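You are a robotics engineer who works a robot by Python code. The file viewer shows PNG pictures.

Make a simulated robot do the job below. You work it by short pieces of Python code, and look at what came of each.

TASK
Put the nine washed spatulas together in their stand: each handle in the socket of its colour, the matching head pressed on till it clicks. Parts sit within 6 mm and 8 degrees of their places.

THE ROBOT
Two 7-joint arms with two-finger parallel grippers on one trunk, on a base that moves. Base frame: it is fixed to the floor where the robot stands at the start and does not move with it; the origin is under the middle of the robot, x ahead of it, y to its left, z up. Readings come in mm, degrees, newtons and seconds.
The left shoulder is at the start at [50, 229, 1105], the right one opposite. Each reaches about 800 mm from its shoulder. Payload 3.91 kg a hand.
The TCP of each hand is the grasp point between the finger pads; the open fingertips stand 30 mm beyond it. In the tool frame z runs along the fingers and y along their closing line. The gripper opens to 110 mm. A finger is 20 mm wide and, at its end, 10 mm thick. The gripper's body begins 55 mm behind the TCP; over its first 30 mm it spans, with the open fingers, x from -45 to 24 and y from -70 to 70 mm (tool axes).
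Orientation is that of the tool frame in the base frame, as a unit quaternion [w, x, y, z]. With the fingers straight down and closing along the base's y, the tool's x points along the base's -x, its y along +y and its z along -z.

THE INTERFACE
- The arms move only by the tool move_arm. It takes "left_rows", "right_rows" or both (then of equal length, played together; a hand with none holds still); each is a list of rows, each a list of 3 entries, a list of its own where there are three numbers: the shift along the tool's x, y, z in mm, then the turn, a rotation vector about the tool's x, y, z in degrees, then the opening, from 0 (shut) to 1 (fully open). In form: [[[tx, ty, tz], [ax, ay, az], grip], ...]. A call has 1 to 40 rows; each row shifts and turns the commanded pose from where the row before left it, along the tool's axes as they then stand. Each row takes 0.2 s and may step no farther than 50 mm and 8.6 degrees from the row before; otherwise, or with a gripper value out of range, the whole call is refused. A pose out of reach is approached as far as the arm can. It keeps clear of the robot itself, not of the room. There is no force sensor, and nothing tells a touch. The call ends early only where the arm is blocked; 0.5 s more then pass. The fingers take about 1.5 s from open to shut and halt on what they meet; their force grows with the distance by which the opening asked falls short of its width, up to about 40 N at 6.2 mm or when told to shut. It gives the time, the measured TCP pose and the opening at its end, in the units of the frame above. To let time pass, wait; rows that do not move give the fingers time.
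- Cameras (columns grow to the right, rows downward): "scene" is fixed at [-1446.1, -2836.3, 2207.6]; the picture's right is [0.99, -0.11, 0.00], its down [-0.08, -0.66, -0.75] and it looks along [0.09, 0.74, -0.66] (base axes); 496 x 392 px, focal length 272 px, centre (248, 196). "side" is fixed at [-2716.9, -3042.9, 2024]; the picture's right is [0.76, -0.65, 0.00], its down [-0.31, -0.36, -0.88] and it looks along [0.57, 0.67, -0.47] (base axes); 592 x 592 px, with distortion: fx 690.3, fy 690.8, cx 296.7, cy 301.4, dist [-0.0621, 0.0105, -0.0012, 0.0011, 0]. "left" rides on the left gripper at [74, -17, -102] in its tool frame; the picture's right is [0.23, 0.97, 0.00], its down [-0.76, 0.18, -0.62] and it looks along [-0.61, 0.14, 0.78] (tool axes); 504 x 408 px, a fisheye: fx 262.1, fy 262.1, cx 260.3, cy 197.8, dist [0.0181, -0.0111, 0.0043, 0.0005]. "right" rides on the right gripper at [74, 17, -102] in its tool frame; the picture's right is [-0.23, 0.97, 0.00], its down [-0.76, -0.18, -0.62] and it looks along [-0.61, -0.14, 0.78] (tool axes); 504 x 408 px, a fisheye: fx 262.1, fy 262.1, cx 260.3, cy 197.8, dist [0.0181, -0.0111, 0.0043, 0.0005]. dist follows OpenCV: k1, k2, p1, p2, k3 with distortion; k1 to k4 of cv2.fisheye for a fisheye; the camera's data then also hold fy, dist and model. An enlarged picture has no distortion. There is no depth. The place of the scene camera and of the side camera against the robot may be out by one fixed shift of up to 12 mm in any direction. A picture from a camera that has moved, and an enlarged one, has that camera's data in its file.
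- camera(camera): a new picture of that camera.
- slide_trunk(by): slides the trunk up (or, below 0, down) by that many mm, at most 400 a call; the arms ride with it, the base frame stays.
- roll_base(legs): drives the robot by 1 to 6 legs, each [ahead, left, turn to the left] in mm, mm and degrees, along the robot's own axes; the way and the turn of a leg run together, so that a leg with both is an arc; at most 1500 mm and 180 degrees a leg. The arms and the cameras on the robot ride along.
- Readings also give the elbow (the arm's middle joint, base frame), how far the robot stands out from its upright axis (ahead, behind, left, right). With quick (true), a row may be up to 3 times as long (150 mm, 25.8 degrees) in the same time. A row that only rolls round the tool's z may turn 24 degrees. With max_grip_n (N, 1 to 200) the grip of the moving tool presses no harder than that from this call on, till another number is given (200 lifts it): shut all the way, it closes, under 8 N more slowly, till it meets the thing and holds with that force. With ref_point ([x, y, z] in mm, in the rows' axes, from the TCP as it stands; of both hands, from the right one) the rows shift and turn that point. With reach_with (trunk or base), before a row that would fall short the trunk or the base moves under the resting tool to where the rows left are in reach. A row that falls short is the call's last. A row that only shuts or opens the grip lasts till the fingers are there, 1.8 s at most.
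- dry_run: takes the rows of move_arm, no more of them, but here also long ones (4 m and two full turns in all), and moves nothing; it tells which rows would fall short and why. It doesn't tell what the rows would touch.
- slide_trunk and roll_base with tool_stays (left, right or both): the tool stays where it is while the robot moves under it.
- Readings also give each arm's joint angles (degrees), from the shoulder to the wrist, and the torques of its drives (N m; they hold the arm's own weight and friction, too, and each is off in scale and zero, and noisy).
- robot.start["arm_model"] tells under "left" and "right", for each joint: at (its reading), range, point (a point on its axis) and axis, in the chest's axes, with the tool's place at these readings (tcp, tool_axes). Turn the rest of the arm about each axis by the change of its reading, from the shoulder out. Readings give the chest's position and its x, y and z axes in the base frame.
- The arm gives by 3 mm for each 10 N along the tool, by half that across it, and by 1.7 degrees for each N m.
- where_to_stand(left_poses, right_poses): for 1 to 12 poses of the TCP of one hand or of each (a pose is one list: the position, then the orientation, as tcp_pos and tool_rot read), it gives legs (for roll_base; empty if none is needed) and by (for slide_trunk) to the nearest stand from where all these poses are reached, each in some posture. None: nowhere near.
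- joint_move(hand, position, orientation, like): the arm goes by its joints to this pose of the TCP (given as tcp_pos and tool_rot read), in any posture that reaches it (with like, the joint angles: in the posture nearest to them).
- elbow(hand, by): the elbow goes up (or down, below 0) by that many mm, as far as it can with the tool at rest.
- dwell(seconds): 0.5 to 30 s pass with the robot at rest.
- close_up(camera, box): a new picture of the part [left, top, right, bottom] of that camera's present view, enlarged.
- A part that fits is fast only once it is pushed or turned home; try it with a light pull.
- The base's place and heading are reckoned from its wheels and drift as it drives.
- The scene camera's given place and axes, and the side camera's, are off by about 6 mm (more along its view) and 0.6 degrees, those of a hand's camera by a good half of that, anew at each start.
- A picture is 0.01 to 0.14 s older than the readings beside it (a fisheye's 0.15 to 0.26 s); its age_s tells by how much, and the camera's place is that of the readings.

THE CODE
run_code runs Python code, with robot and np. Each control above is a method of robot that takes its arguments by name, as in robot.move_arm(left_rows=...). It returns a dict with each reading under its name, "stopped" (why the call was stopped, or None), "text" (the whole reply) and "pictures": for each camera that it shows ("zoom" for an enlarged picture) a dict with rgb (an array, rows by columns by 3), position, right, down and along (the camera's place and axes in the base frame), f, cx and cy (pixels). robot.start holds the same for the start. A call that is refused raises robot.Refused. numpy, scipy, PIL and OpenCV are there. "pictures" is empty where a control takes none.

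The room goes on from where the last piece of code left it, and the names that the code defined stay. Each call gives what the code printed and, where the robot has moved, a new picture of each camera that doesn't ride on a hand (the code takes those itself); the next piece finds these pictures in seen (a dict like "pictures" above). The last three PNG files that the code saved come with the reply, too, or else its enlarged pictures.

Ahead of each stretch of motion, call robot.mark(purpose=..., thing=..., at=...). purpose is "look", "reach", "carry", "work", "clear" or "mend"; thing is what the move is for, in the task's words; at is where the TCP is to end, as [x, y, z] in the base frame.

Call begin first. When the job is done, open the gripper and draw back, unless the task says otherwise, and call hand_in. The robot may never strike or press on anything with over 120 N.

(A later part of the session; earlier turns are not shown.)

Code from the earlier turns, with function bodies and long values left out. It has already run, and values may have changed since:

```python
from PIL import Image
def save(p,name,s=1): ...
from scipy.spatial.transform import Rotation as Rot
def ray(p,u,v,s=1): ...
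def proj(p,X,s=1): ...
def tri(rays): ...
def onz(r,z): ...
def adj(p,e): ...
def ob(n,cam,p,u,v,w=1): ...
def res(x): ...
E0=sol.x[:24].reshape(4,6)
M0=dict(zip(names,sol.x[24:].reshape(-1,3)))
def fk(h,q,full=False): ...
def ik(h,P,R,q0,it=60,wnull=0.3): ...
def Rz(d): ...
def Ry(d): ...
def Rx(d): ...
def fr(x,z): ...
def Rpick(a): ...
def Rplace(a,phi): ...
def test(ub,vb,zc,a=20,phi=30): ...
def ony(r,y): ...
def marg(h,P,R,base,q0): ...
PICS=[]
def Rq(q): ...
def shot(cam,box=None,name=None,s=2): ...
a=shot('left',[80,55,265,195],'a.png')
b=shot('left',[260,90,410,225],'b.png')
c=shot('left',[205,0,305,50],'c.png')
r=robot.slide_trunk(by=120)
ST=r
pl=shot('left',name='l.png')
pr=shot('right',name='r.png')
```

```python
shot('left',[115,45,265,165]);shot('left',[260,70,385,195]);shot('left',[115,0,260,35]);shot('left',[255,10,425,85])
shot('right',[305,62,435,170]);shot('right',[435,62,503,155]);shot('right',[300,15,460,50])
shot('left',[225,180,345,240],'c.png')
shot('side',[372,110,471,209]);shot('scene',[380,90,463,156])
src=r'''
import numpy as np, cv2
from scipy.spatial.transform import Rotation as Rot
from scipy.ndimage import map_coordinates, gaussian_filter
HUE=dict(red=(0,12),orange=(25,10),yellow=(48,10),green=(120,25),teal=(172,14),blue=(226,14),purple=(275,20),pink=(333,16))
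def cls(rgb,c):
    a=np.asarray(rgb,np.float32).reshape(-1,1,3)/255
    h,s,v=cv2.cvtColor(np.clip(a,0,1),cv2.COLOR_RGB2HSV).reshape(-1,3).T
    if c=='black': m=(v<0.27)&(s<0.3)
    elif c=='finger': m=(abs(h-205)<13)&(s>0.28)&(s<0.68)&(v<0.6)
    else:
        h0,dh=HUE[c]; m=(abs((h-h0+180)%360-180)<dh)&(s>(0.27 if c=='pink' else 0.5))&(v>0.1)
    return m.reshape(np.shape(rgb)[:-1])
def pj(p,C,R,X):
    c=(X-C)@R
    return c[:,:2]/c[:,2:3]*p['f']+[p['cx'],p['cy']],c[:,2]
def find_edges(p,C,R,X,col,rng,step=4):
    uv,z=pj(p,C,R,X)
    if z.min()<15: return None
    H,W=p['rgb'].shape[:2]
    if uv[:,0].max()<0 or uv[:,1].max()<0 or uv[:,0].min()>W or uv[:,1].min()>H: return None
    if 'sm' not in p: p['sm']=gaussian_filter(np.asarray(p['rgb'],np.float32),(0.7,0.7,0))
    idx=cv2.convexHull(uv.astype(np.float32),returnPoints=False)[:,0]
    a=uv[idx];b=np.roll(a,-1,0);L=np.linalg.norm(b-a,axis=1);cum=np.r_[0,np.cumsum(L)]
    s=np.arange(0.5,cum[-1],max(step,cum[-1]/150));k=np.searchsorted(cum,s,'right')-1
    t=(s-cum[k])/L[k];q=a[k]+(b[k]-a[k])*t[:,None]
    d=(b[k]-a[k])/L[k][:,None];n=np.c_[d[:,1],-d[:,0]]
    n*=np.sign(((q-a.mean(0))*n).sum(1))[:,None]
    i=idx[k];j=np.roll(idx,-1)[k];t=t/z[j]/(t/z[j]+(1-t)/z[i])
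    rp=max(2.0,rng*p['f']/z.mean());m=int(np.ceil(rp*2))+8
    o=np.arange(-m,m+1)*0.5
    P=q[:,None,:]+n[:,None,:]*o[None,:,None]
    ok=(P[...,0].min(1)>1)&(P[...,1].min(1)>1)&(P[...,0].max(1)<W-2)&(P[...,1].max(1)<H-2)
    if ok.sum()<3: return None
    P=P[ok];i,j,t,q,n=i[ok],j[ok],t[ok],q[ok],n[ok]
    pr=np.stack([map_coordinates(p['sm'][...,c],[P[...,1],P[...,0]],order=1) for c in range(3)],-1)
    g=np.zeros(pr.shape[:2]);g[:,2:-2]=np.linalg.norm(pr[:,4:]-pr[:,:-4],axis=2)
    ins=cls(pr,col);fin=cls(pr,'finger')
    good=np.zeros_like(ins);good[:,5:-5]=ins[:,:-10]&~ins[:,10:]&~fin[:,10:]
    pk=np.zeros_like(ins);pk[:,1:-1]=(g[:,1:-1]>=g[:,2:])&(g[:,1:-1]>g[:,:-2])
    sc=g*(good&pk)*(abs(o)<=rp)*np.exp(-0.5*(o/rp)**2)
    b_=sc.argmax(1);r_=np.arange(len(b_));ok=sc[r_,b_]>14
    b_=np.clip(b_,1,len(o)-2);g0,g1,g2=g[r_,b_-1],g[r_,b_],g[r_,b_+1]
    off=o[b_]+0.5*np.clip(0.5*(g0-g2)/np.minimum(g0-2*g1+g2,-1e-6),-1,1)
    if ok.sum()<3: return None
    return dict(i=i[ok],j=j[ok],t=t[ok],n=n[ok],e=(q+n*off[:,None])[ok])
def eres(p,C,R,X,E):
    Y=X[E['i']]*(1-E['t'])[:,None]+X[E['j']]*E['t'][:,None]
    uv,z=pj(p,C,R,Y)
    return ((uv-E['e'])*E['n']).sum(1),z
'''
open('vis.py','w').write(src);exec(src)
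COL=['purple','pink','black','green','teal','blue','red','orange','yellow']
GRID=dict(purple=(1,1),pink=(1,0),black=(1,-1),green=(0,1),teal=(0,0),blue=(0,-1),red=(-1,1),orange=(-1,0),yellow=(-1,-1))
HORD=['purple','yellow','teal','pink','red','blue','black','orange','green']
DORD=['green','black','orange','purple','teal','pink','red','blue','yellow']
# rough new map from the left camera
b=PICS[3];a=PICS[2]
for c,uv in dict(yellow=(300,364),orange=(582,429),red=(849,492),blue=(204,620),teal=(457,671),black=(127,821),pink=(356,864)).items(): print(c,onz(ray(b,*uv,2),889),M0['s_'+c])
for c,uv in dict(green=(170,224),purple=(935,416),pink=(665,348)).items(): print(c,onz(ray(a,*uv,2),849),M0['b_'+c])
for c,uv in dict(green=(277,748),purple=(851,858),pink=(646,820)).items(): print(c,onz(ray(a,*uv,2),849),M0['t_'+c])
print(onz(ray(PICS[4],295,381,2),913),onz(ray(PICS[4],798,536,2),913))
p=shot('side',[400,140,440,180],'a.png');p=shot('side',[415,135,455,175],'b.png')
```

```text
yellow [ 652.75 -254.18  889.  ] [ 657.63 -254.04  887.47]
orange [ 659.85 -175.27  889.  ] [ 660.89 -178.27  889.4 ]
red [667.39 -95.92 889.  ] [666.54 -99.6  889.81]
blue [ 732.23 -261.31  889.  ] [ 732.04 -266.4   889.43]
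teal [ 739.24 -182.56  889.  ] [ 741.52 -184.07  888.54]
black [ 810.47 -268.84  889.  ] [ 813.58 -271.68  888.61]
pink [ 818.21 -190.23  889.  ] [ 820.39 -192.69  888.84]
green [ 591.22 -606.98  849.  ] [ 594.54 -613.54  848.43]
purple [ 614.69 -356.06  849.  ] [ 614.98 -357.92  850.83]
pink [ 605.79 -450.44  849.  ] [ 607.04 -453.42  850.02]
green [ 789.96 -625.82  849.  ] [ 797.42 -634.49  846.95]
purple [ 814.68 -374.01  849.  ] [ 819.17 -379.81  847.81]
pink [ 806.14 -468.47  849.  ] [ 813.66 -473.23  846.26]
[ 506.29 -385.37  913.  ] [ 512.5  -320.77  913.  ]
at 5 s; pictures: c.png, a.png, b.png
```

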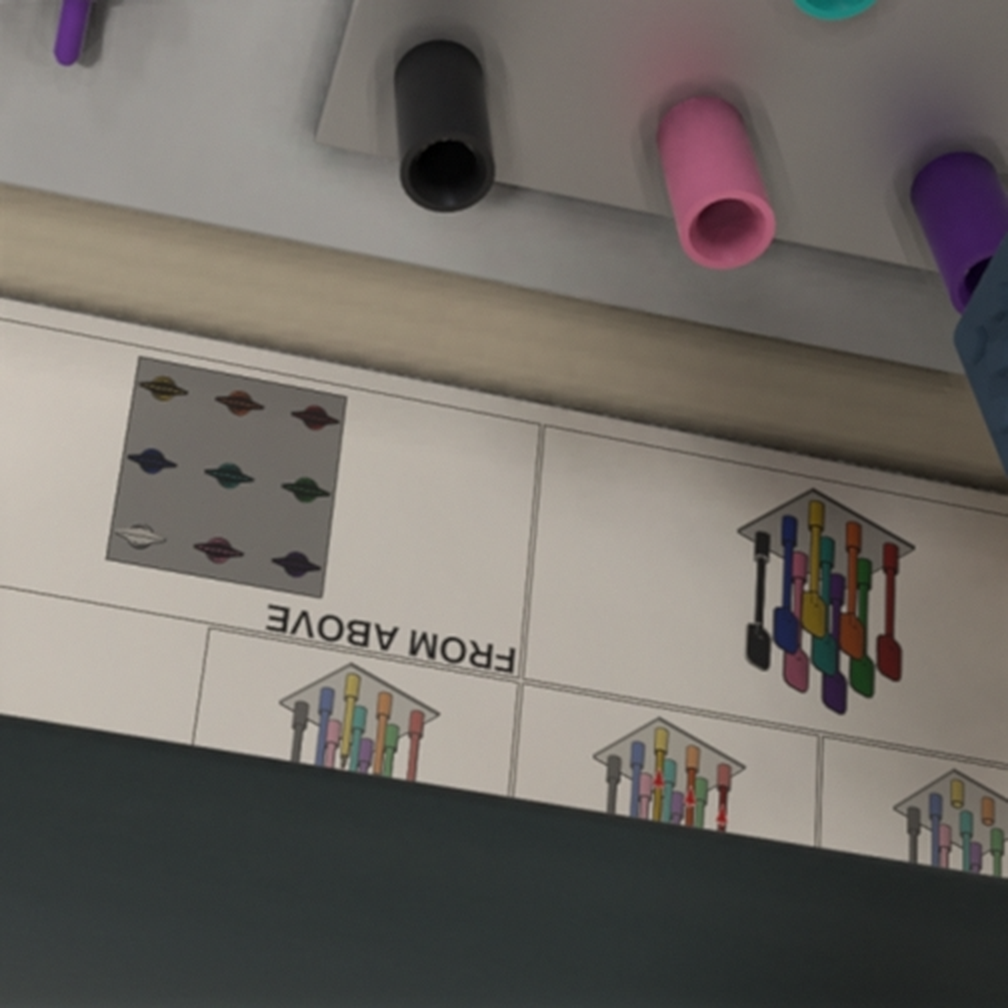

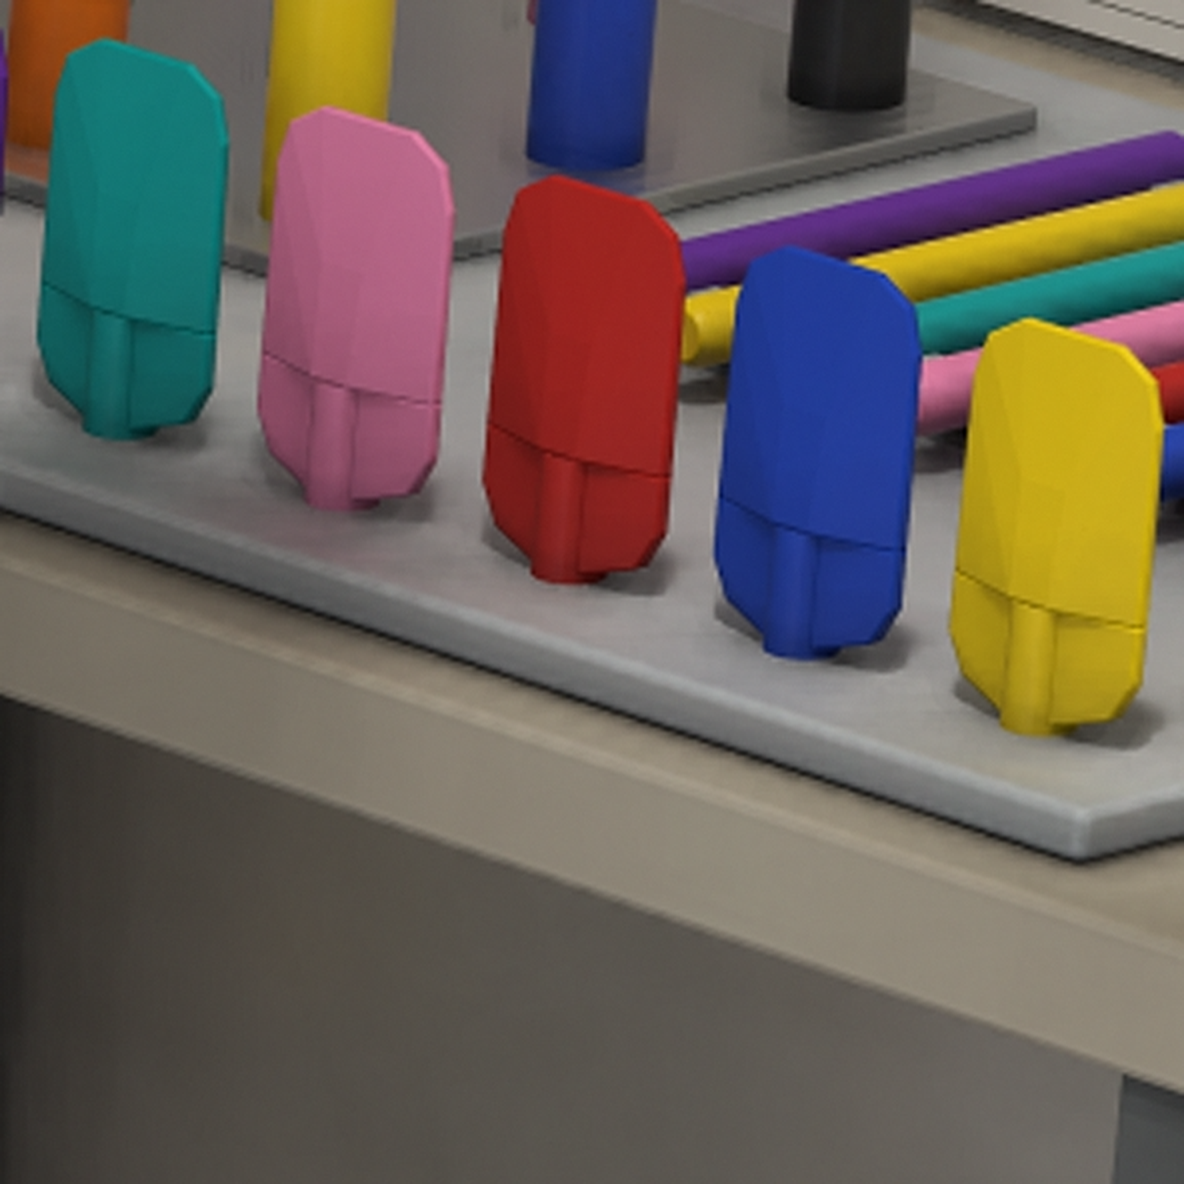

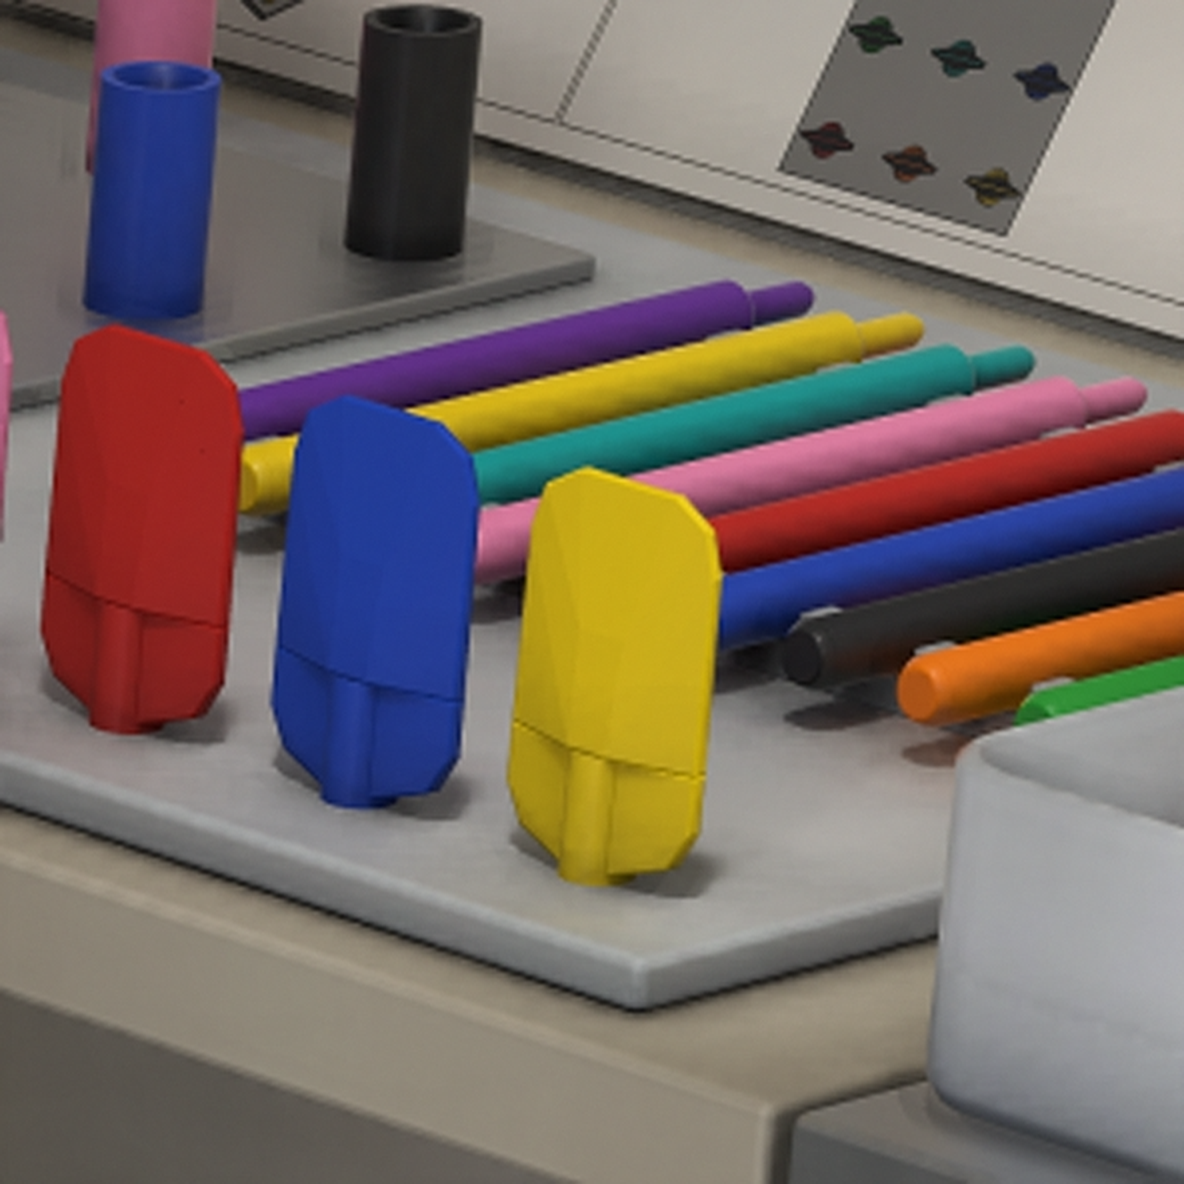

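```python
src2=r'''
def rv(w): return Rot.from_rotvec(np.radians(w)).as_matrix()
def Rz(d):
    c,s=np.cos(np.radians(d)),np.sin(np.radians(d)); return np.array([[c,-s,0],[s,c,0],[0,0,1.]])
def mount(h):
    sg=-1 if h=='left' else 1; a=np.radians(38.5)
    R=Rz(13*sg)@np.array([[0,1,0],[-np.cos(a),0,-np.sin(a)],[-np.sin(a),0,np.cos(a)]]).T
    return np.array([74.05,17.1*sg,-102.]),R
def camR(p):
    R=np.array([p['right'],p['down'],p['along']],float).T; U,_,V=np.linalg.svd(R); return U@V
def hand_from_cam(p):
    t,Rm=mount(p['cam']); R=camR(p)@Rm.T; return np.array(p['position'])-R@t,R
PR={};PRI={}
def par(n,v,s): PR[n]=np.array(v,float);PRI[n]=(np.array(v,float),np.ones(len(v))*s)
def pkey(p): return 'pose_%s_%.1f'%(p['cam'],p['st']['time'])
def cam_pars(p):
    if p['cam'] in('left','right'):
        k=pkey(p)
        if k not in PR: par(k,[0]*6,np.array([.5,.5,.5,.1,.1,.1]))
        return ['cal_'+p['cam'],k]
    return ['cal_'+p['cam']]
def cam(p,P=None):
    P=P or PR
    if 'R0' not in p: p['R0']=camR(p);p['C0']=np.array(p['position'],float)
    e=sum(P[k] for k in cam_pars(p))
    return p['C0']+p['R0']@e[:3],p['R0']@rv(e[3:])
_th=np.arange(32)*np.pi/16;_ring=np.c_[np.cos(_th),np.sin(_th),0*_th]
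def lathe(prof): return np.vstack([_ring*r+[0,0,z] for r,z in prof])
def handle_pts(P,part):
    r,Lb,Lt,rp,ch=P['hdim']
    if part==0: return lathe([(r-ch,0),(r,ch*1.5),(r,Lb)])
    return lathe([(rp,Lb)]+[(rp*np.cos(a),Lt-rp+rp*np.sin(a)) for a in(0,.5,1.,1.45)])
def head_pts(P):
    w,H,w1,z1,w2,z2,w3,z3,z4,w5,z5,rb,zf=P['ddim'];o=[]
    for a,b in[(w1,H),(w2,z2),(w,z1),(w,z4),(w3,z3),(w5,z5)]:
        o+=[[sx*1.5,sy*a,b] for sx in(1,-1) for sy in(1,-1)]
    o+=[[sx*rb,sy*4,z] for sx in(1,-1) for sy in(1,-1) for z in(26,zf)]
    return np.vstack([o,lathe([(rb,0)])])
def sock_top(c,P=None):
    P=P or PR;s=P['stand'];return s[:3]+Rz(s[3])@np.array([GRID[c][0]*s[4],GRID[c][1]*s[5],0])
def handle_pose(c,P=None):
    P=P or PR;s=P['rack'];o=P['hoff_'+c]
    return s[:3]+Rz(s[3])@np.array([o[0],(4-HORD.index(c))*s[4]+o[1],0]),Rz(s[3]+o[2])@np.array([[0,0,1],[0,1,0],[-1,0,0.]])
def head_pose(c,P=None):
    P=P or PR;s=P['row'];o=P['doff_'+c]
    return s[:3]+Rz(s[3])@np.array([o[0],(4-DORD.index(c))*s[4]+o[1],0]),Rz(s[3]+o[2])
def place(X,T): return X@T[1].T+T[0]
OBJ={}
def solve(blocks,free=None,iters=3,verbose=False):
    names=[]
    for p,o,E in blocks:
        for n in cam_pars(p)+OBJ[o][2]:
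            if n not in names and (free is None or free(n)): names.append(n)
    ix={};k=0
    for n in names: ix[n]=np.arange(k,k+len(PR[n]));k+=len(PR[n])
    def diffs(fn,ns):
        v=fn(PR);D=[];I=[]
        for n in ns:
            if n not in ix: continue
            for q in range(len(PR[n])):
                PR[n][q]+=1e-3;D.append((fn(PR)-v)/1e-3);PR[n][q]-=1e-3;I.append(ix[n][q])
        return v,(np.stack(D,-1) if D else np.zeros(v.shape+(0,))),I
    for it in range(iters):
        Hs=np.zeros((k,k));g=np.zeros(k);oc={};cc={};allr=[]
        for p,o,E in blocks:
            if o not in oc: oc[o]=diffs(OBJ[o][0],OBJ[o][2])
            if p['id'] not in cc: cc[p['id']]=diffs(lambda P:np.vstack(cam(p,P)),cam_pars(p))
            X,dX,I=oc[o];CR,dC,I2=cc[p['id']];C=CR[0];R=CR[1:]
            t=E['t'][:,None];Y=X[E['i']]*(1-t)+X[E['j']]*t;dY=dX[E['i']]*(1-t[...,None])+dX[E['j']]*t[...,None]
            c=(Y-C)@R;z=c[:,2];uv=c[:,:2]/z[:,None]*p['f']+[p['cx'],p['cy']]
            r=((uv-E['e'])*E['n']).sum(1)
            gc=np.c_[E['n'],-(E['n']*c[:,:2]).sum(1)/z]*(p['f']/z)[:,None]
            gw=gc@R.T
            J=np.c_[np.einsum('ni,nik->nk',gw,dY),-gw@dC[0]+np.einsum('ni,nj,ijk->nk',Y-C,gc,dC[1:])]
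            sg=np.hypot(0.45,0.12*p['f']/z)*np.hypot(1,E.get('loose',0))
            w=1/(1+(r/sg/1.5)**2)/sg**2/max(1,len(r)/25)
            II=np.array(I+I2,int);Hs[np.ix_(II,II)]+=J.T@(J*w[:,None]);g[II]+=J.T@(w*r);allr.append(r*z/p['f'])
        for n in names:
            m,s=PRI[n];Hs[ix[n],ix[n]]+=1/s**2;g[ix[n]]+=(PR[n]-m)/s**2
        d=-np.linalg.solve(Hs,g)
        for n in names: PR[n]+=d[ix[n]]
    sd=np.sqrt(np.diag(np.linalg.inv(Hs)))
    a=np.concatenate(allr)
    if verbose: print('n',len(a),'median |r| mm %.3f'%np.median(abs(a)),'p90 %.2f'%np.percentile(abs(a),90))
    return {n:sd[ix[n]] for n in names}
def measure(p,objs,rng):
    C,R=cam(p);out=[]
    for o in objs:
        E=find_edges(p,C,R,OBJ[o][0](PR),OBJ[o][1],rng)
        if E is not None and len(E['t'])>=5: E['loose']=max(0,rng-1.5)*1.5;out.append((p,o,E))
    return out
def overlay(p,objs,name,s=2,blocks=()):
    im=cv2.resize(np.asarray(p['rgb'],np.uint8),None,fx=s,fy=s,interpolation=cv2.INTER_CUBIC);C,R=cam(p)
    for o in objs:
        uv,z=pj(p,C,R,OBJ[o][0](PR))
        if z.min()<15 or abs(uv).max()>5000: continue
        h=cv2.convexHull((((uv+.5)*s-.5)*16).astype(np.int32));cv2.polylines(im,[h],True,(255,255,255),1,cv2.LINE_AA,4)
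    for q,o,E in blocks:
        if q is p:
            for e in E['e']: cv2.circle(im,tuple(int(round(x)) for x in (e+.5)*s-.5),1,(0,255,255),-1)
    if name: Image.fromarray(im).save(name)
    return im
'''
open('vis2.py','w').write(src2);exec(src2)
for h in('left','right'): par('cal_'+h,[0]*6,np.array([2.5]*3+[.3]*3))
for h,e,p in(('side',E0[0],PICS[20]),('scene',E0[1],PICS[21])):
    R=camR(p);par('cal_'+h,np.r_[R.T@e[:3],R.T@e[3:]],np.array([12]*3+[.7]*3));print(p['cam'])
par('stand',[739.3,-182.5,889,-5.2,79.5,79.5],np.array([10,10,10,2,2,2]));par('sdim',[13,53],np.array([2,5]))
par('rack',[603,-482,849,-5.3,31.7],np.array([10,10,10,2,1]));par('hdim',[8,180,201,4.2,1.6],np.array([1,8,8,1,1]))
par('row',[512.3,-320.7,831,-5.2,65.3],np.array([10,10,10,2,2]));par('ddim',[25,82,12,68,21,77,20,6,13,12,3,8,50],np.array([2,3,3,3,3,3,3,3,3,3,2,1,5]))
for c in COL:
    par('hoff_'+c,[0,0,0],np.array([.7,.3,.1]));par('doff_'+c,[0,0,0],np.array([.7,.7,1.5]))
    OBJ['s_'+c]=(lambda P,c=c:lathe([(P['sdim'][0],0),(P['sdim'][0],-P['sdim'][1])])+sock_top(c,P),c,['stand','sdim'])
    for k in(0,1): OBJ['h%d_%s'%(k,c)]=(lambda P,c=c,k=k:place(handle_pts(P,k),handle_pose(c,P)),c,['rack','hdim','hoff_'+c])
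    OBJ['d_'+c]=(lambda P,c=c:place(head_pts(P),head_pose(c,P)),c,['row','ddim','doff_'+c])
STAT=list(OBJ)
ZP=[p for p in PICS if 'model' not in p and 'dist' not in p]
print([(p['id'],p['cam']) for p in ZP])
import time;t=time.time()
for rng in(5,4,3,2,1.5,1.2):
    B=sum([measure(p,STAT,rng) for p in ZP],[]);sd=solve(B,verbose=True)
print(time.time()-t)
for n in PR:
    if not n.startswith(('hoff','doff')): print(n,PR[n],sd.get(n))
for c in COL: print(c,PR['hoff_'+c],PR['doff_'+c])
overlay(PICS[2],STAT,'a.png',2,B);overlay(PICS[20],STAT,'b.png',2,B);overlay(PICS[7],STAT,'c.png',2,B);
```

```text
side
scene
[(2, 'left'), (3, 'left'), (4, 'left'), (5, 'left'), (6, 'left'), (7, 'right'), (8, 'right'), (9, 'right'), (12, 'left'), (13, 'left'), (14, 'left'), (15, 'left'), (16, 'right'), (17, 'right'), (18, 'right'), (19, 'left'), (20, 'side'), (21, 'scene'), (22, 'side'), (23, 'side')]
n 11185 median |r| mm 0.484 p90 1.63
n 13081 median |r| mm 0.359 p90 1.37
n 13847 median |r| mm 0.253 p90 1.16
n 13502 median |r| mm 0.198 p90 0.76
n 13177 median |r| mm 0.182 p90 0.63
n 13149 median |r| mm 0.182 p90 0.63
3.9930360317230225
cal_left [ 2.11  0.23 -3.72 -0.04 -0.09 -0.32] [1.76 1.73 1.71 0.07 0.1  0.11]
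cal_right [-0.25  1.92  4.17 -0.04 -0.29 -0.08] [1.69 1.69 1.68 0.07 0.1  0.11]
cal_side [-4.87  8.64 -4.57  0.21  0.15  0.32] [7.69 3.04 7.59 0.01 0.1  0.05]
cal_scene [-6.38  9.81 -8.41  0.73  0.13  0.86] [5.87 3.51 5.59 0.02 0.08 0.08]
stand [ 739.57 -179.16  886.43   -5.05   80.26   80.29] [1.98 1.98 1.87 0.11 0.16 0.16]
sdim [12.84 50.69] [0.03 0.11]
rack [ 602.28 -483.16  845.37   -5.06   32.12] [1.76 1.74 1.91 0.11 0.07]
hdim [  7.36 179.86 204.63   3.74   1.96] [0.02 0.37 0.4  0.02 0.06]
row [ 510.42 -320.18  829.16   -5.04   66.19] [1.79 1.79 1.92 0.13 0.16]
ddim [24.83 80.34 13.16 64.07 21.71 75.34 21.15  7.48 14.49 12.    3.    6.71 27.39] [0.06 0.17 0.23 0.4  0.13 0.24 0.25 0.24 0.27 3.   2.   0.03 3.35]
pose_left_3.2 [ 0.18 -0.05  0.66  0.05  0.03 -0.05] [0.37 0.38 0.37 0.07 0.07 0.07]
pose_right_3.2 [ 0.25  0.16  0.63 -0.07 -0.03 -0.02] [0.36 0.38 0.38 0.07 0.07 0.07]
pose_left_5.3 [-0.09  0.06 -0.81 -0.05 -0.04  0.02] [0.37 0.39 0.37 0.07 0.07 0.07]
pose_right_5.3 [-0.26 -0.09 -0.47  0.06  0.    0.01] [0.36 0.38 0.38 0.07 0.07 0.07]
purple [ 0.06  0.02 -0.03] [0.11 0.06 0.2 ]
pink [-0.03 -0.04 -0.01] [ 0.05  0.11 -0.17]
black [-0.1   0.09  0.01] [-0.07  0.13 -0.04]
green [-0.05  0.05  0.04] [-0.14 -0.33 -0.72]
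teal [ 0.03 -0.01 -0.  ] [ 0.12 -0.03  0.13]
blue [-0.05 -0.06  0.03] [-0.09 -0.12 -0.14]
red [-0.03  0.08 -0.02] [-0.04 -0.12 -0.04]
orange [-0.04 -0.13  0.  ] [ 0.07  0.29 -0.03]
yellow [ 0.21 -0.01 -0.01] [-0.01  0.02 -0.06]
at 5 s; pictures: a.png, b.png, c.png
```

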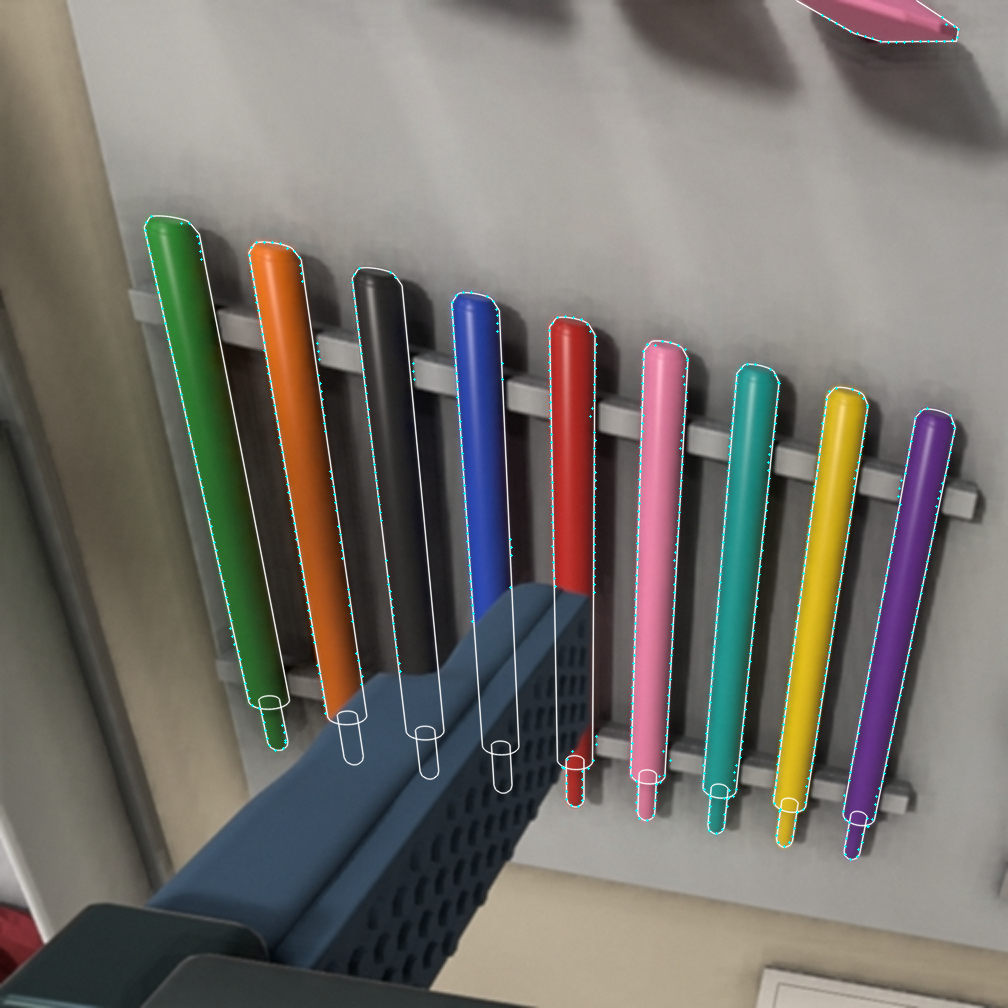

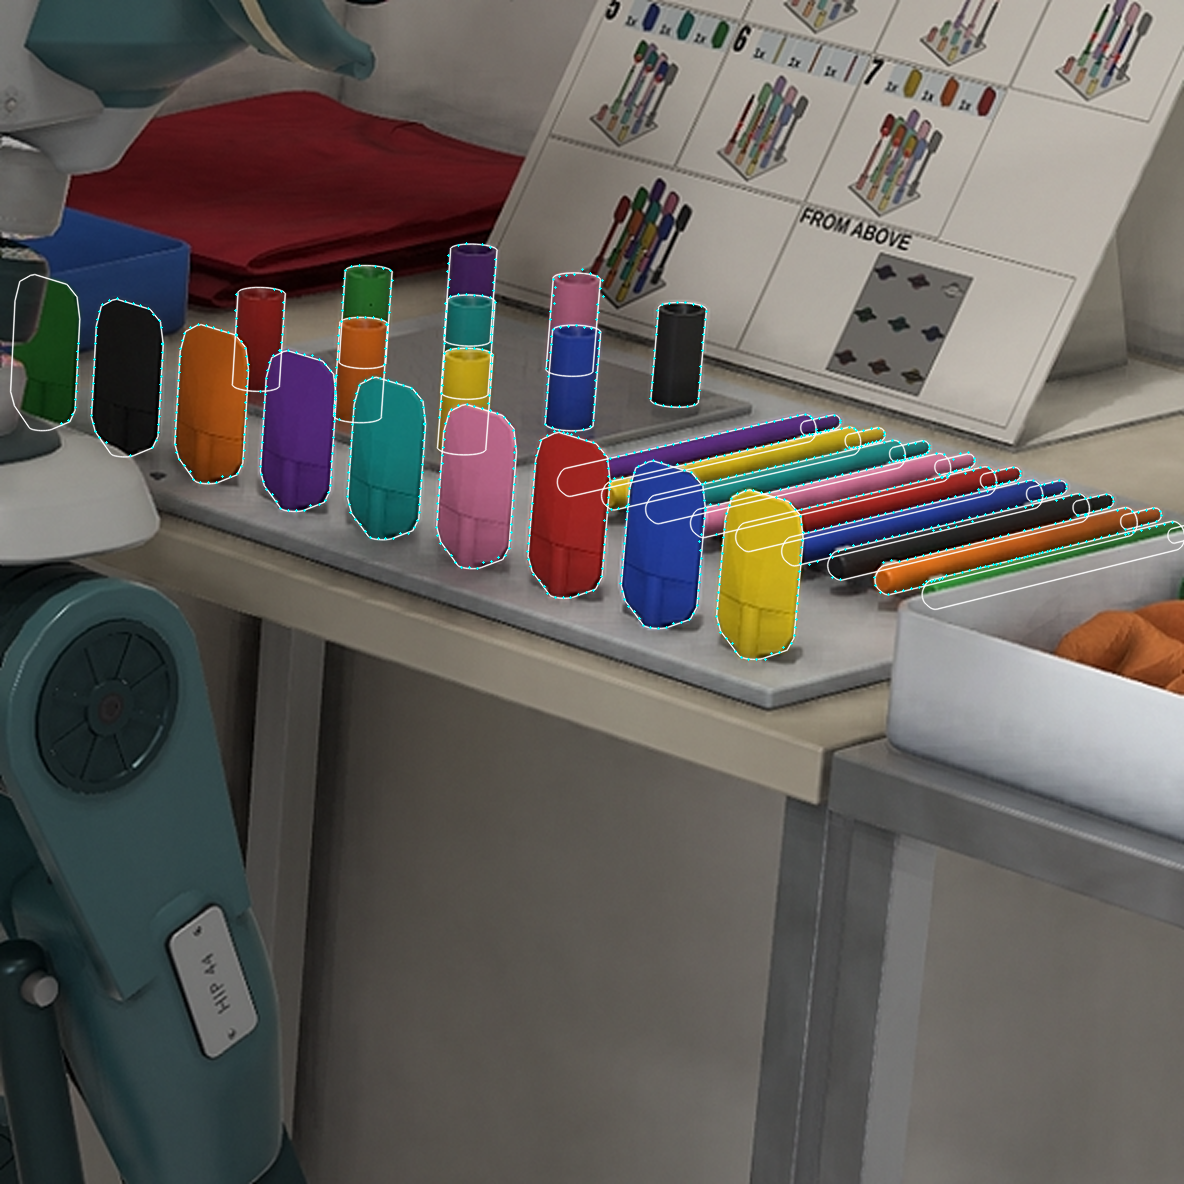

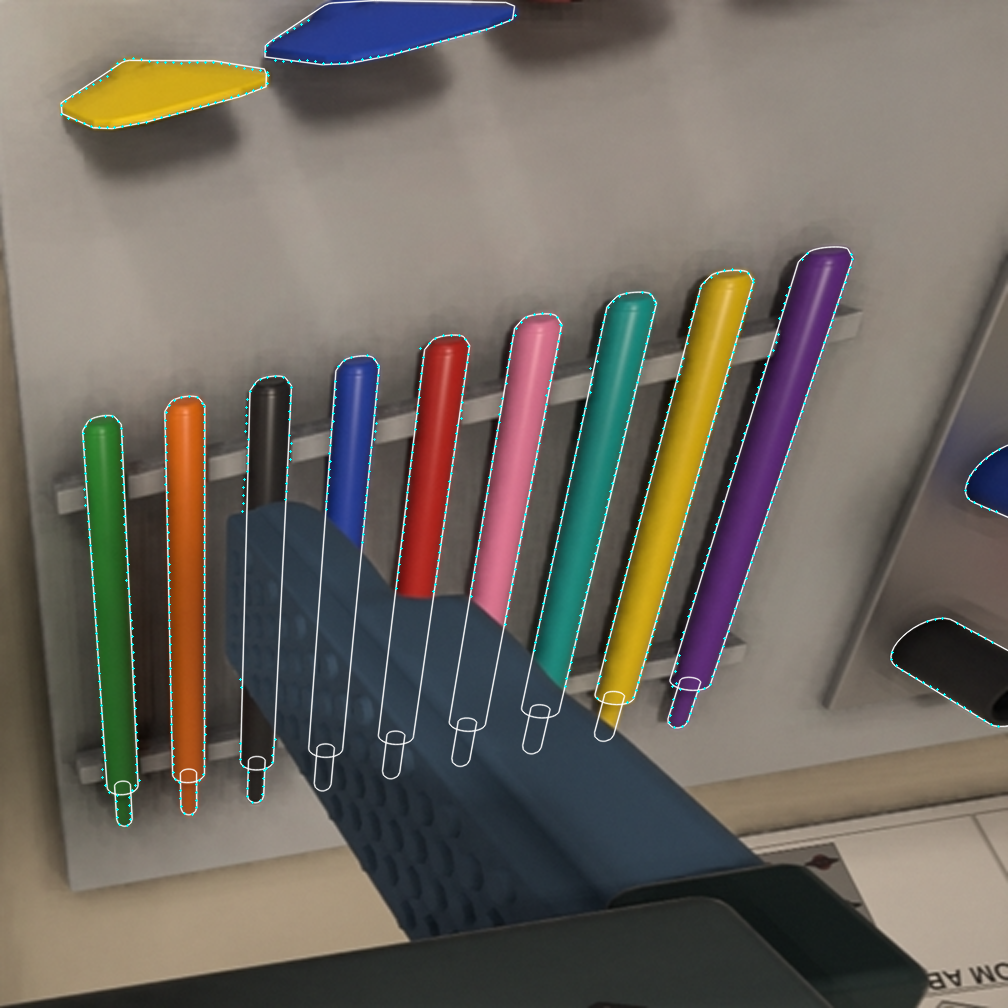

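```python
src3=r'''
from scipy.spatial.transform import Slerp
def TF(): return np.r_[PR['stand'][:2],0],Rz(PR['stand'][3])
def W(u,v,z): o,R=TF();return o+R@np.array([u,v,z],float)
def WR(R): return TF()[1]@R
def toT(P): o,R=TF();return (np.array(P)-o)@R
CMD={};GRIP={'left':1.0,'right':1.0}
def reading(h,r=None):
    r=r or ST;return np.array(r[h+'_tcp_pos']),Rq(r[h+'_tool_rot'])
def dang(R1,R2): return np.degrees(Rot.from_matrix(R2@R1.T).as_rotvec())
def plan(h,wps,win=1.6,start=None,g0=None,n=None):
    P0,R0=start or CMD[h];g=GRIP[h] if g0 is None else g0
    Ps=[P0];Rs=[R0];Gs=[g];T=[0]
    for w in wps:
        P=np.array(w[0],float);R=Rs[-1] if w[1] is None else w[1];g=Gs[-1] if len(w)<3 or w[2] is None else w[2];v=w[3] if len(w)>3 else 42
        T.append(T[-1]+max(np.linalg.norm(P-Ps[-1])/v,np.linalg.norm(dang(Rs[-1],R))/8.0,abs(g-Gs[-1])/0.13,1e-3));Ps.append(P);Rs.append(R);Gs.append(g)
    N=max(int(np.ceil(T[-1]+win-0.05)),n or 0);T=np.array(T)*(N-win)/T[-1];sl=Slerp(T,Rot.from_matrix(Rs));Ps=np.array(Ps);out=[]
    for k in range(1,N+1):
        ts=np.clip(np.linspace(k-win,k,17),0,T[-1])
        out.append((np.array([np.interp(ts,T,Ps[:,i]).mean() for i in range(3)]),sl(ts).mean().as_matrix(),float(np.interp(ts,T,Gs).mean())))
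    return out
def rows(h,path,start=None):
    P,R=start or CMD[h];o=[]
    for p,r,g in path:
        o.append([(R.T@(p-P)).round(3).tolist(),np.degrees(Rot.from_matrix(R.T@r).as_rotvec()).round(4).tolist(),round(min(max(g,0),1),4)]);P,R=p,r
    return o
def pad(paths):
    n=max(len(p) for p in paths.values());return {h:list(p)+[p[-1]]*(n-len(p)) for h,p in paths.items()}
def dry(**paths):
    r=robot.dry_run(**{h+'_rows':rows(h,p) for h,p in pad(paths).items()});print(r['text']);return r
LOG=[]
def go(kw=None,**paths):
    global ST
    paths=pad(paths)
    r=robot.move_arm(**{h+'_rows':rows(h,p) for h,p in paths.items()},**(kw or {}));ST=r
    if r['stopped']: print('STOPPED',r['stopped']);print(r['text'])
    for h,p in paths.items():
        CMD[h]=p[-1][:2];GRIP[h]=p[-1][2];P,R=reading(h);Pc,Rc=hand_from_cam(shot(h))
        LOG.append((h,r['time'],CMD[h],(P,R),(Pc,Rc),r))
        print('%s t=%.1f rows=%d at'%(h,r['time'],len(p)),toT(CMD[h][0]).round(1),'read-cmd',((P-CMD[h][0])@TF()[1]).round(1),dang(CMD[h][1],R).round(2),'cam-cmd',((Pc-CMD[h][0])@TF()[1]).round(1),dang(CMD[h][1],Rc).round(2),'w',r[h+'_gripper_width'])
        print('   q',np.round(r[h+'_joint angles']),'elbow',toT(r[h+'_elbow']).round(),'chest',toT(r['chest position']).round())
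    return r
def boxpts(x,y,z,d=8):
    g=[np.linspace(a,b,max(2,int((b-a)/d)+1)) for a,b in(x,y,z)];X=np.stack(np.meshgrid(*g,indexing='ij'),-1)
    m=np.ones(X.shape[:3],bool);m[1:-1,1:-1,1:-1]=False;return X[m]
def hand_pts(h,g):
    w=g*55;sg=-1 if h=='left' else 1;f=[]
    for s in(1,-1): f+=[boxpts((-10,10),(w,w+10),(5,30),5)*[1,s,1],boxpts((-10,10),(w,w+18),(-55,5),6)*[1,s,1]]
    return dict(fing=np.vstack(f),body=np.vstack([boxpts((-45,24),(-75,75),(-85,-55)),boxpts((-45,45),(-70,70),(-135,-85),10),boxpts((24,96),(sg*17-25,sg*17+25),(-127,-85),10),lathe([(52,z) for z in range(-240,-130,12)])]))
WHERE={}
def obstacles():
    o={}
    for c in COL:
        s=toT(sock_top(c));o['sock_'+c]=(s-[13,13,60],s+[13,13,0])
        if WHERE.get('h_'+c,'rack')=='rack': b=toT(handle_pose(c)[0]);o['h_'+c]=(b-[0,7.5,7.5],b+[205,7.5,7.5])
        elif WHERE['h_'+c]=='stand': o['h_'+c]=(s-[8,8,0],s+[8,8,156])
        if WHERE.get('d_'+c,'row')=='row': b=toT(head_pose(c)[0]);o['d_'+c]=(b-[8,25,0],b+[8,25,81])
        elif WHERE['d_'+c]=='stand': o['d_'+c]=(s+[-8,-25,128],s+[8,25,212])
    o['tray']=(np.array([-270,-520,700]),np.array([400,600,PR['row'][2]]))
    o['bin']=(np.array([-270,-900,700]),np.array([400,-515,890]));o['cloth']=(np.array([100,-900,700]),np.array([400,-540,980]))
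    o['bluetray']=(np.array([-270,190,700]),np.array([400,600,885]))
    for k in range(6): o['sheet%d'%k]=(np.array([215+k*20,-240,800]),np.array([400,200,820+(k+1)*46]))
    return o
def clear(h,path,held=None,skip=(),top=4,start=None,other=True):
    ob=obstacles();ob={k:v for k,v in ob.items() if k not in skip};lo=np.array([v[0] for v in ob.values()]);hi=np.array([v[1] for v in ob.values()]);ks=list(ob);best={}
    seq=[tuple(start or CMD[h])+(path[0][2],)]+list(path);ps=[]
    for a,b in zip(seq[:-1],seq[1:]):
        for t in(1/3,2/3,1): ps.append((a[0]+(b[0]-a[0])*t,rv(dang(a[1],b[1])*t)@a[1],b[2]))
    oh='left' if h=='right' else 'right'
    from scipy.spatial import cKDTree
    tree=cKDTree(place(np.vstack(list(hand_pts(oh,GRIP[oh]).values())),CMD[oh])) if other else None
    for k,(P,R,g) in enumerate(ps):
        parts=hand_pts(h,g if held is None else 0.14)
        if held is not None: parts['held']=held
        for n,X in parts.items():
            Xw=X@R.T+P;X=toT(Xw);d=np.linalg.norm(np.maximum(np.maximum(lo[:,None]-X,X-hi[:,None]),0),axis=2).min(1)
            for kk,dd in list(zip(ks,d))+([('otherhand',tree.query(Xw[::3])[0].min())] if other else []):
                if dd<best.get((n,kk),(1e9,))[0]: best[(n,kk)]=(dd,k//3+1)
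    b=sorted(best.items(),key=lambda x:x[1][0])[:top]
    print(h,'clearance:',', '.join('%s-%s %.0f@%d'%(k+v) for k,v in b),'of',len(path));return b[0][1][0]
def zbox(p,X,mg=8):
    uv=proj(p,X);lo=uv.min(0)-mg;hi=uv.max(0)+mg;H,Wd=p['rgb'].shape[:2]
    return [max(0,lo[0]),max(0,lo[1]),min(Wd-1,hi[0]),min(H-1,hi[1])]
def tiles(h,boxes=None):
    boxes=boxes or [[x,y,x+130,y+130] for y in(0,120) for x in(30,140,250,360)]
    return [shot(h,b) for b in boxes]
'''
open('mot.py','w').write(src3);exec(src3)
for h in('left','right'):
    Pc,Rc=hand_from_cam(PICS[10 if h=='left' else 11]);P,R=reading(h);CMD[h]=((Pc*2+P)/3,Rc);print(h,Pc,P,dang(R,Rc),toT(Pc))
A=20;LG=125;DEP=22
def pick_pose(c,back=0):
    b,Rh=handle_pose(c);R=Rz(PR['rack'][3])@Rpick(A);return b+Rh[:,2]*LG-R[:,2]*(DEP+back),R
def Raim(az,dn): return Rz(az)@Ry(dn)@fr([0,0,1],[1,0,0])
OBS_L=(W(-20,245,1040),WR(Raim(-70,12)))
pl_=plan('left',[(W(-110,60,1220),WR(Rz(50)@Ry(-30)@fr([-1,0,0],[0,0,-1]))@np.eye(3)),OBS_L])
Pp,Rp=pick_pose('purple',120)
pr_=plan('right',[(W(-60,-380,1160),WR(Rz(90)@Rpick(0)),0.6),(Pp,Rp,0.22)])
print(toT(Pp),len(pl_),len(pr_),np.linalg.norm(dang(CMD['left'][1],OBS_L[1])))
pl_=plan('left',[(W(-90,130,1210),rv(dang(CMD['left'][1],OBS_L[1])*0.55)@CMD['left'][1]),OBS_L])
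dry(left=pl_);dry(right=pr_)
clear('left',pl_);clear('right',pr_)
def sim(h,path,q):
    C=np.array(ST['chest position']);B=np.array(ST['chest axes'])
    for k,(P,R,g) in enumerate(path):
        q,e,er,el,mg=ik(h,B@(P-C),B@R,q,it=14,wnull=0.15)
        if k%3==2 or k==len(path)-1 or e>2: print(k+1,q.round(),round(e),round(er),toT(B.T@el+C).round(),round(mg))
    return q
sim('left',pl_,ST['left_joint angles']);sim('right',pr_,ST['right_joint angles'])
```

```text
left [ 588.42 -341.29 1270.11] [ 588.2 -342.  1270.3] [ 0.   -0.04  0.13] [-136.3  -174.8  1270.11]
right [ 498.13 -705.63 1303.36] [ 497.3 -706.4 1303.8] [ 0.04 -0.14 -0.33] [-194.18 -545.67 1303.36]
[  63.63 -186.49  978.81] 24 25 126.93295213784681
every row is in reach
right hand would fall short: row 17, 18, 19, 20, 21, 22, 23, 24, 25 (row 17: joint 2, 7 at its end (1 is at the shoulder); short by 12.0 mm and 4.0 degrees; another posture of the arm reaches the last pose; with reach_with the robot looks for a place from which the rows are in reach)
left clearance: body-bluetray 122@18, fing-bluetray 139@18, fing-sock_red 172@18, body-tray 178@18 of 18
right clearance: body-otherhand 50@15, fing-sock_black 94@25, body-sheet3 94@25, fing-h_yellow 94@25 of 25
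3 [116.  26. -81.  99. -55.  96. -87.] 0 0 [-179.  212. 1353.] 19
6 [111.  50. -83. 106. -49.  90. -88.] 0 0 [-237.  319. 1303.] 25
9 [103.  70. -83. 103. -42.  88. -92.] 0 0 [-313.  377. 1257.] 27
12 [ 90.  79. -84.  96. -34.  80. -97.] 0 0 [-357.  394. 1228.] 35
15 [  75.   81.  -86.   86.  -19.   71. -104.] 0 0 [-369.  397. 1209.] 44
18 [  63.   78.  -84.   77.   -5.   68. -109.] 0 0 [-362.  393. 1190.] 47
3 [  9. 126.  13. 108. 131. -98.  40.] 0 0 [-448. -612. 1412.] 17
6 [ -4. 129.  21. 111. 131. -89.  69.] 0 0 [-405. -602. 1422.] 18
9 [-19. 132.  31. 110. 129. -82.  99.] 0 0 [-352. -589. 1422.] 15
12 [-33. 137.  39. 107. 126. -76. 128.] 0 0 [-296. -566. 1415.] 10
15 [-47. 147.  46.  99. 125. -75. 155.] 1 0 [-232. -522. 1398.] 0
16 [-54. 147.  52.  95. 122. -79. 165.] 8 2 [-212. -520. 1372.] 0
17 [-61. 147.  57.  90. 120. -82. 172.] 21 3 [-198. -520. 1347.] 0
18 [-62. 147.  54.  86. 123. -80. 172.] 48 5 [-195. -520. 1341.] 0
19 [-62. 147.  50.  83. 127. -76. 172.] 78 9 [-194. -521. 1338.] 0
20 [-63. 147.  44.  80. 133. -73. 172.] 109 13 [-193. -522. 1335.] 0
21 [-63. 147.  39.  78. 139. -68. 172.] 139 16 [-193. -523. 1333.] 0
22 [-63. 147.  32.  77. 147. -63. 172.] 170 20 [-193. -525. 1331.] 0
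23 [-63. 147.  26.  77. 155. -58. 172.] 202 24 [-193. -526. 1329.] 0
24 [-63. 147.  20.  77. 164. -53. 172.] 231 27 [-193. -528. 1327.] 0
25 [-64. 147.  19.  78. 164. -52. 172.] 245 26 [-193. -528. 1324.] 0
at 5 s; pictures: scene, side
```

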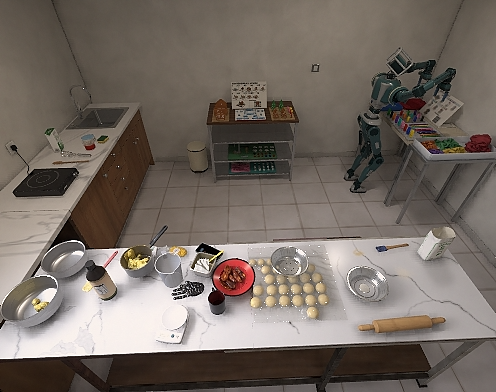

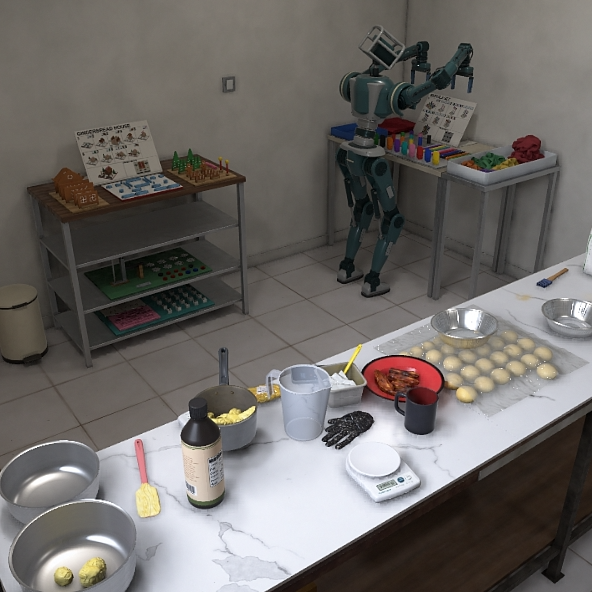

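```python
for wp in [[(W(-170,-500,1120),WR(Rz(-100)@Rpick(0)),0.6)],[(W(-190,-480,1060),WR(Rz(-90)@Rpick(0)),0.6)],[(W(-100,-420,1120),WR(Rz(-90)@Rpick(0)),0.6)]]:
    pr_=plan('right',wp+[(Pp,Rp,0.22)]);dry(right=pr_);q=sim('right',pr_,ST['right_joint angles'])
```

```text
right hand would fall short: row 20, 21, 22, 23, 24, 25 (row 20: joint 1, 2 at its end (1 is at the shoulder); short by 27.0 mm and 6.0 degrees; another posture of the arm reaches the last pose; with reach_with the robot looks for a place from which the rows are in reach)
3 [  17.  119.    8.  111.  127. -102.    6.] 0 0 [-464. -633. 1378.] 13
6 [ 16. 116.   4. 118. 122. -95. -13.] 0 0 [-456. -642. 1364.] 20
9 [ 11. 113.   2. 124. 116. -88. -32.] 0 0 [-441. -650. 1348.] 20
12 [ -9. 114.  13. 125. 113. -79. -50.] 0 0 [-399. -646. 1350.] 19
15 [-39. 128.  33. 115. 120. -70. -68.] 0 0 [-299. -601. 1371.] 19
18 [-58. 142.  47.  99. 124. -70. -89.] 0 0 [-214. -542. 1347.] 5
20 [ -66.  147.   55.   86.  126.  -75. -104.] 41 6 [-187. -520. 1324.] 0
21 [ -66.  147.   55.   79.  128.  -76. -113.] 87 12 [-187. -520. 1324.] 0
22 [ -66.  147.   56.   74.  129.  -77. -122.] 133 18 [-187. -520. 1324.] 0
23 [ -66.  147.   56.   68.  131.  -78. -130.] 179 23 [-187. -520. 1324.] 0
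24 [ -66.  147.   56.   64.  132.  -79. -137.] 218 27 [-187. -520. 1324.] 0
25 [ -66.  147.   56.   63.  132.  -79. -139.] 232 29 [-187. -520. 1324.] 0
right hand would fall short: row 20, 21, 22, 23, 24, 25 (row 20: joint 1, 2 at its end (1 is at the shoulder); short by 20.0 mm and 5.0 degrees; another posture of the arm reaches the last pose; with reach_with the robot looks for a place from which the rows are in reach)
3 [  19.  118.    7.  113.  126. -102.    7.] 0 0 [-467. -636. 1373.] 13
6 [ 20. 115.  -0. 122. 121. -94. -11.] 0 0 [-462. -646. 1354.] 21
9 [ 16. 111.  -5. 129. 113. -86. -29.] 0 0 [-449. -654. 1336.] 15
12 [  3. 107.  -3. 134. 103. -78. -46.] 0 0 [-423. -661. 1316.] 10
15 [-37. 124.  28. 124. 111. -65. -63.] 0 0 [-314. -617. 1358.] 20
18 [-58. 141.  44. 106. 120. -65. -86.] 0 0 [-220. -551. 1346.] 6
20 [ -66.  147.   52.   90.  124.  -70. -103.] 31 5 [-187. -520. 1323.] 0
21 [ -66.  147.   54.   83.  126.  -73. -112.] 79 11 [-187. -520. 1324.] 0
22 [ -66.  147.   55.   76.  129.  -75. -121.] 127 17 [-187. -520. 1324.] 0
23 [ -66.  147.   55.   70.  130.  -77. -129.] 175 23 [-187. -520. 1324.] 0
24 [ -66.  147.   56.   65.  131.  -79. -137.] 217 27 [-187. -520. 1324.] 0
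25 [ -66.  147.   56.   63.  132.  -79. -139.] 232 29 [-187. -520. 1324.] 0
right hand would fall short: row 19, 20, 21, 22, 23, 24, 25 (row 19: joint 1, 2 at its end (1 is at the shoulder); short by 17.0 mm and 5.0 degrees; another posture of the arm reaches the last pose; with reach_with the robot looks for a place from which the rows are in reach)
3 [  11.  121.   14.  110.  128. -101.    7.] 0 0 [-450. -627. 1390.] 14
6 [ -0. 120.  19. 115. 125. -92. -10.] 0 0 [-418. -628. 1388.] 23
9 [-15. 122.  27. 117. 121. -84. -27.] 0 0 [-377. -624. 1385.] 25
12 [-30. 125.  34. 117. 117. -76. -44.] 0 0 [-330. -611. 1381.] 22
15 [-47. 135.  44. 108. 120. -71. -65.] 0 0 [-260. -573. 1371.] 12
18 [-62. 147.  52.  93. 124. -72. -88.] 0 0 [-195. -520. 1340.] 0
19 [-66. 147.  57.  87. 123. -75. -95.] 26 4 [-187. -520. 1325.] 0
20 [ -66.  147.   57.   82.  125.  -76. -104.] 66 9 [-187. -520. 1325.] 0
21 [ -66.  147.   57.   76.  127.  -77. -113.] 106 14 [-187. -520. 1325.] 0
22 [ -66.  147.   56.   72.  129.  -77. -122.] 146 19 [-187. -520. 1324.] 0
23 [ -66.  147.   56.   67.  131.  -78. -130.] 186 24 [-187. -520. 1324.] 0
24 [ -66.  147.   56.   64.  132.  -79. -137.] 220 28 [-187. -520. 1324.] 0
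25 [ -66.  147.   56.   63.  132.  -79. -139.] 232 29 [-187. -520. 1324.] 0
at 5 s; pictures: scene, side
```

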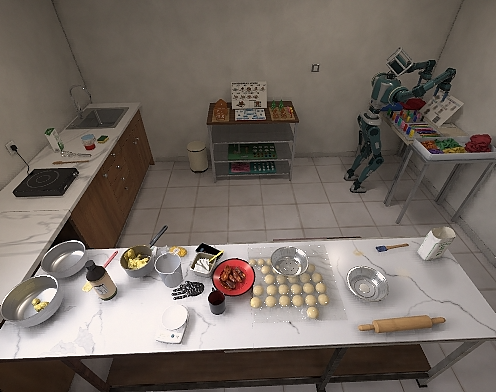

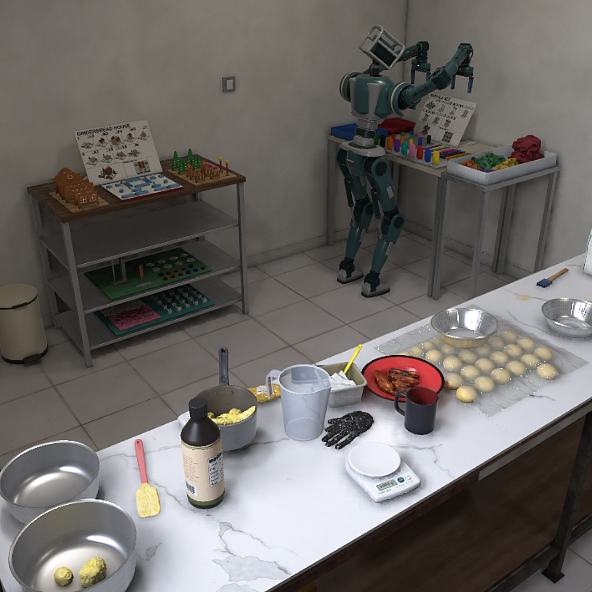

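```python
def ikw(h,P,R,q0,**k):
    C=np.array(ST['chest position']);B=np.array(ST['chest axes']);return ik(h,B@(P-C),B@R,q0,**k)
for c in('purple','black','green'):
    for bk in(0,120):
        q,e,er,el,mg=ikw('right',*pick_pose(c,bk),[70,10,-85,50,85,-92,-150]);print(c,bk,q.round(),round(e),round(mg))
qg=ikw('right',Pp,Rp,[70,10,-85,50,85,-92,-150])[0];q0=np.array(ST['right_joint angles'])
for t in np.linspace(0,1,6):
    P,R=fk('right',q0+(qg-q0)*t);print(toT(np.array(ST['chest axes']).T@P+ST['chest position']).round(),R[:,2].round(2))
robot.mark(purpose='clear',thing='left hand out of the way of the stand',at=OBS_L[0].round().tolist())
r=go(left=pl_);save(PICS[-1],'l.png',2)
```

```text
purple 0 [  70.    3.  -89.   43.   89.  -91. -141.] 0 24
purple 120 [  83.   -2.  -88.   32.   96. -101. -145.] 0 14
black 0 [  71.   29.  -90.   57.   91.  -91. -153.] 0 19
black 120 [  84.   26.  -93.   50.   98. -101. -156.] 0 14
green 0 [  71.   35.  -90.   55.   90.  -91. -160.] 0 12
green 120 [  84.   31.  -93.   47.   96. -102. -164.] 0 8
[-196. -546. 1304.] [ 0. -0. -1.]
[-148. -614. 1204.] [ 0.05  0.42 -0.9 ]
[ -71. -573. 1076.] [-0.06  0.67 -0.74]
[   1. -441.  987.] [-0.29  0.68 -0.68]
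[  38. -293.  955.] [-0.46  0.43 -0.78]
[  64. -186.  979.] [-0.34 -0.   -0.94]
left t=9.3 rows=18 at [ -20.  245. 1040.] read-cmd [1.7 0.8 3. ] [ 0.1  -0.08 -0.35] cam-cmd [ 0.6 -0.2  2. ] [ 0.14 -0.01 -0.25] w 109.9
   q [  59.   78.  -78.   77.   -8.   69. -107.] elbow [-363.  392. 1183.] chest [-487. -136. 1222.]
at 9 s; pictures: scene, side, l.png
```

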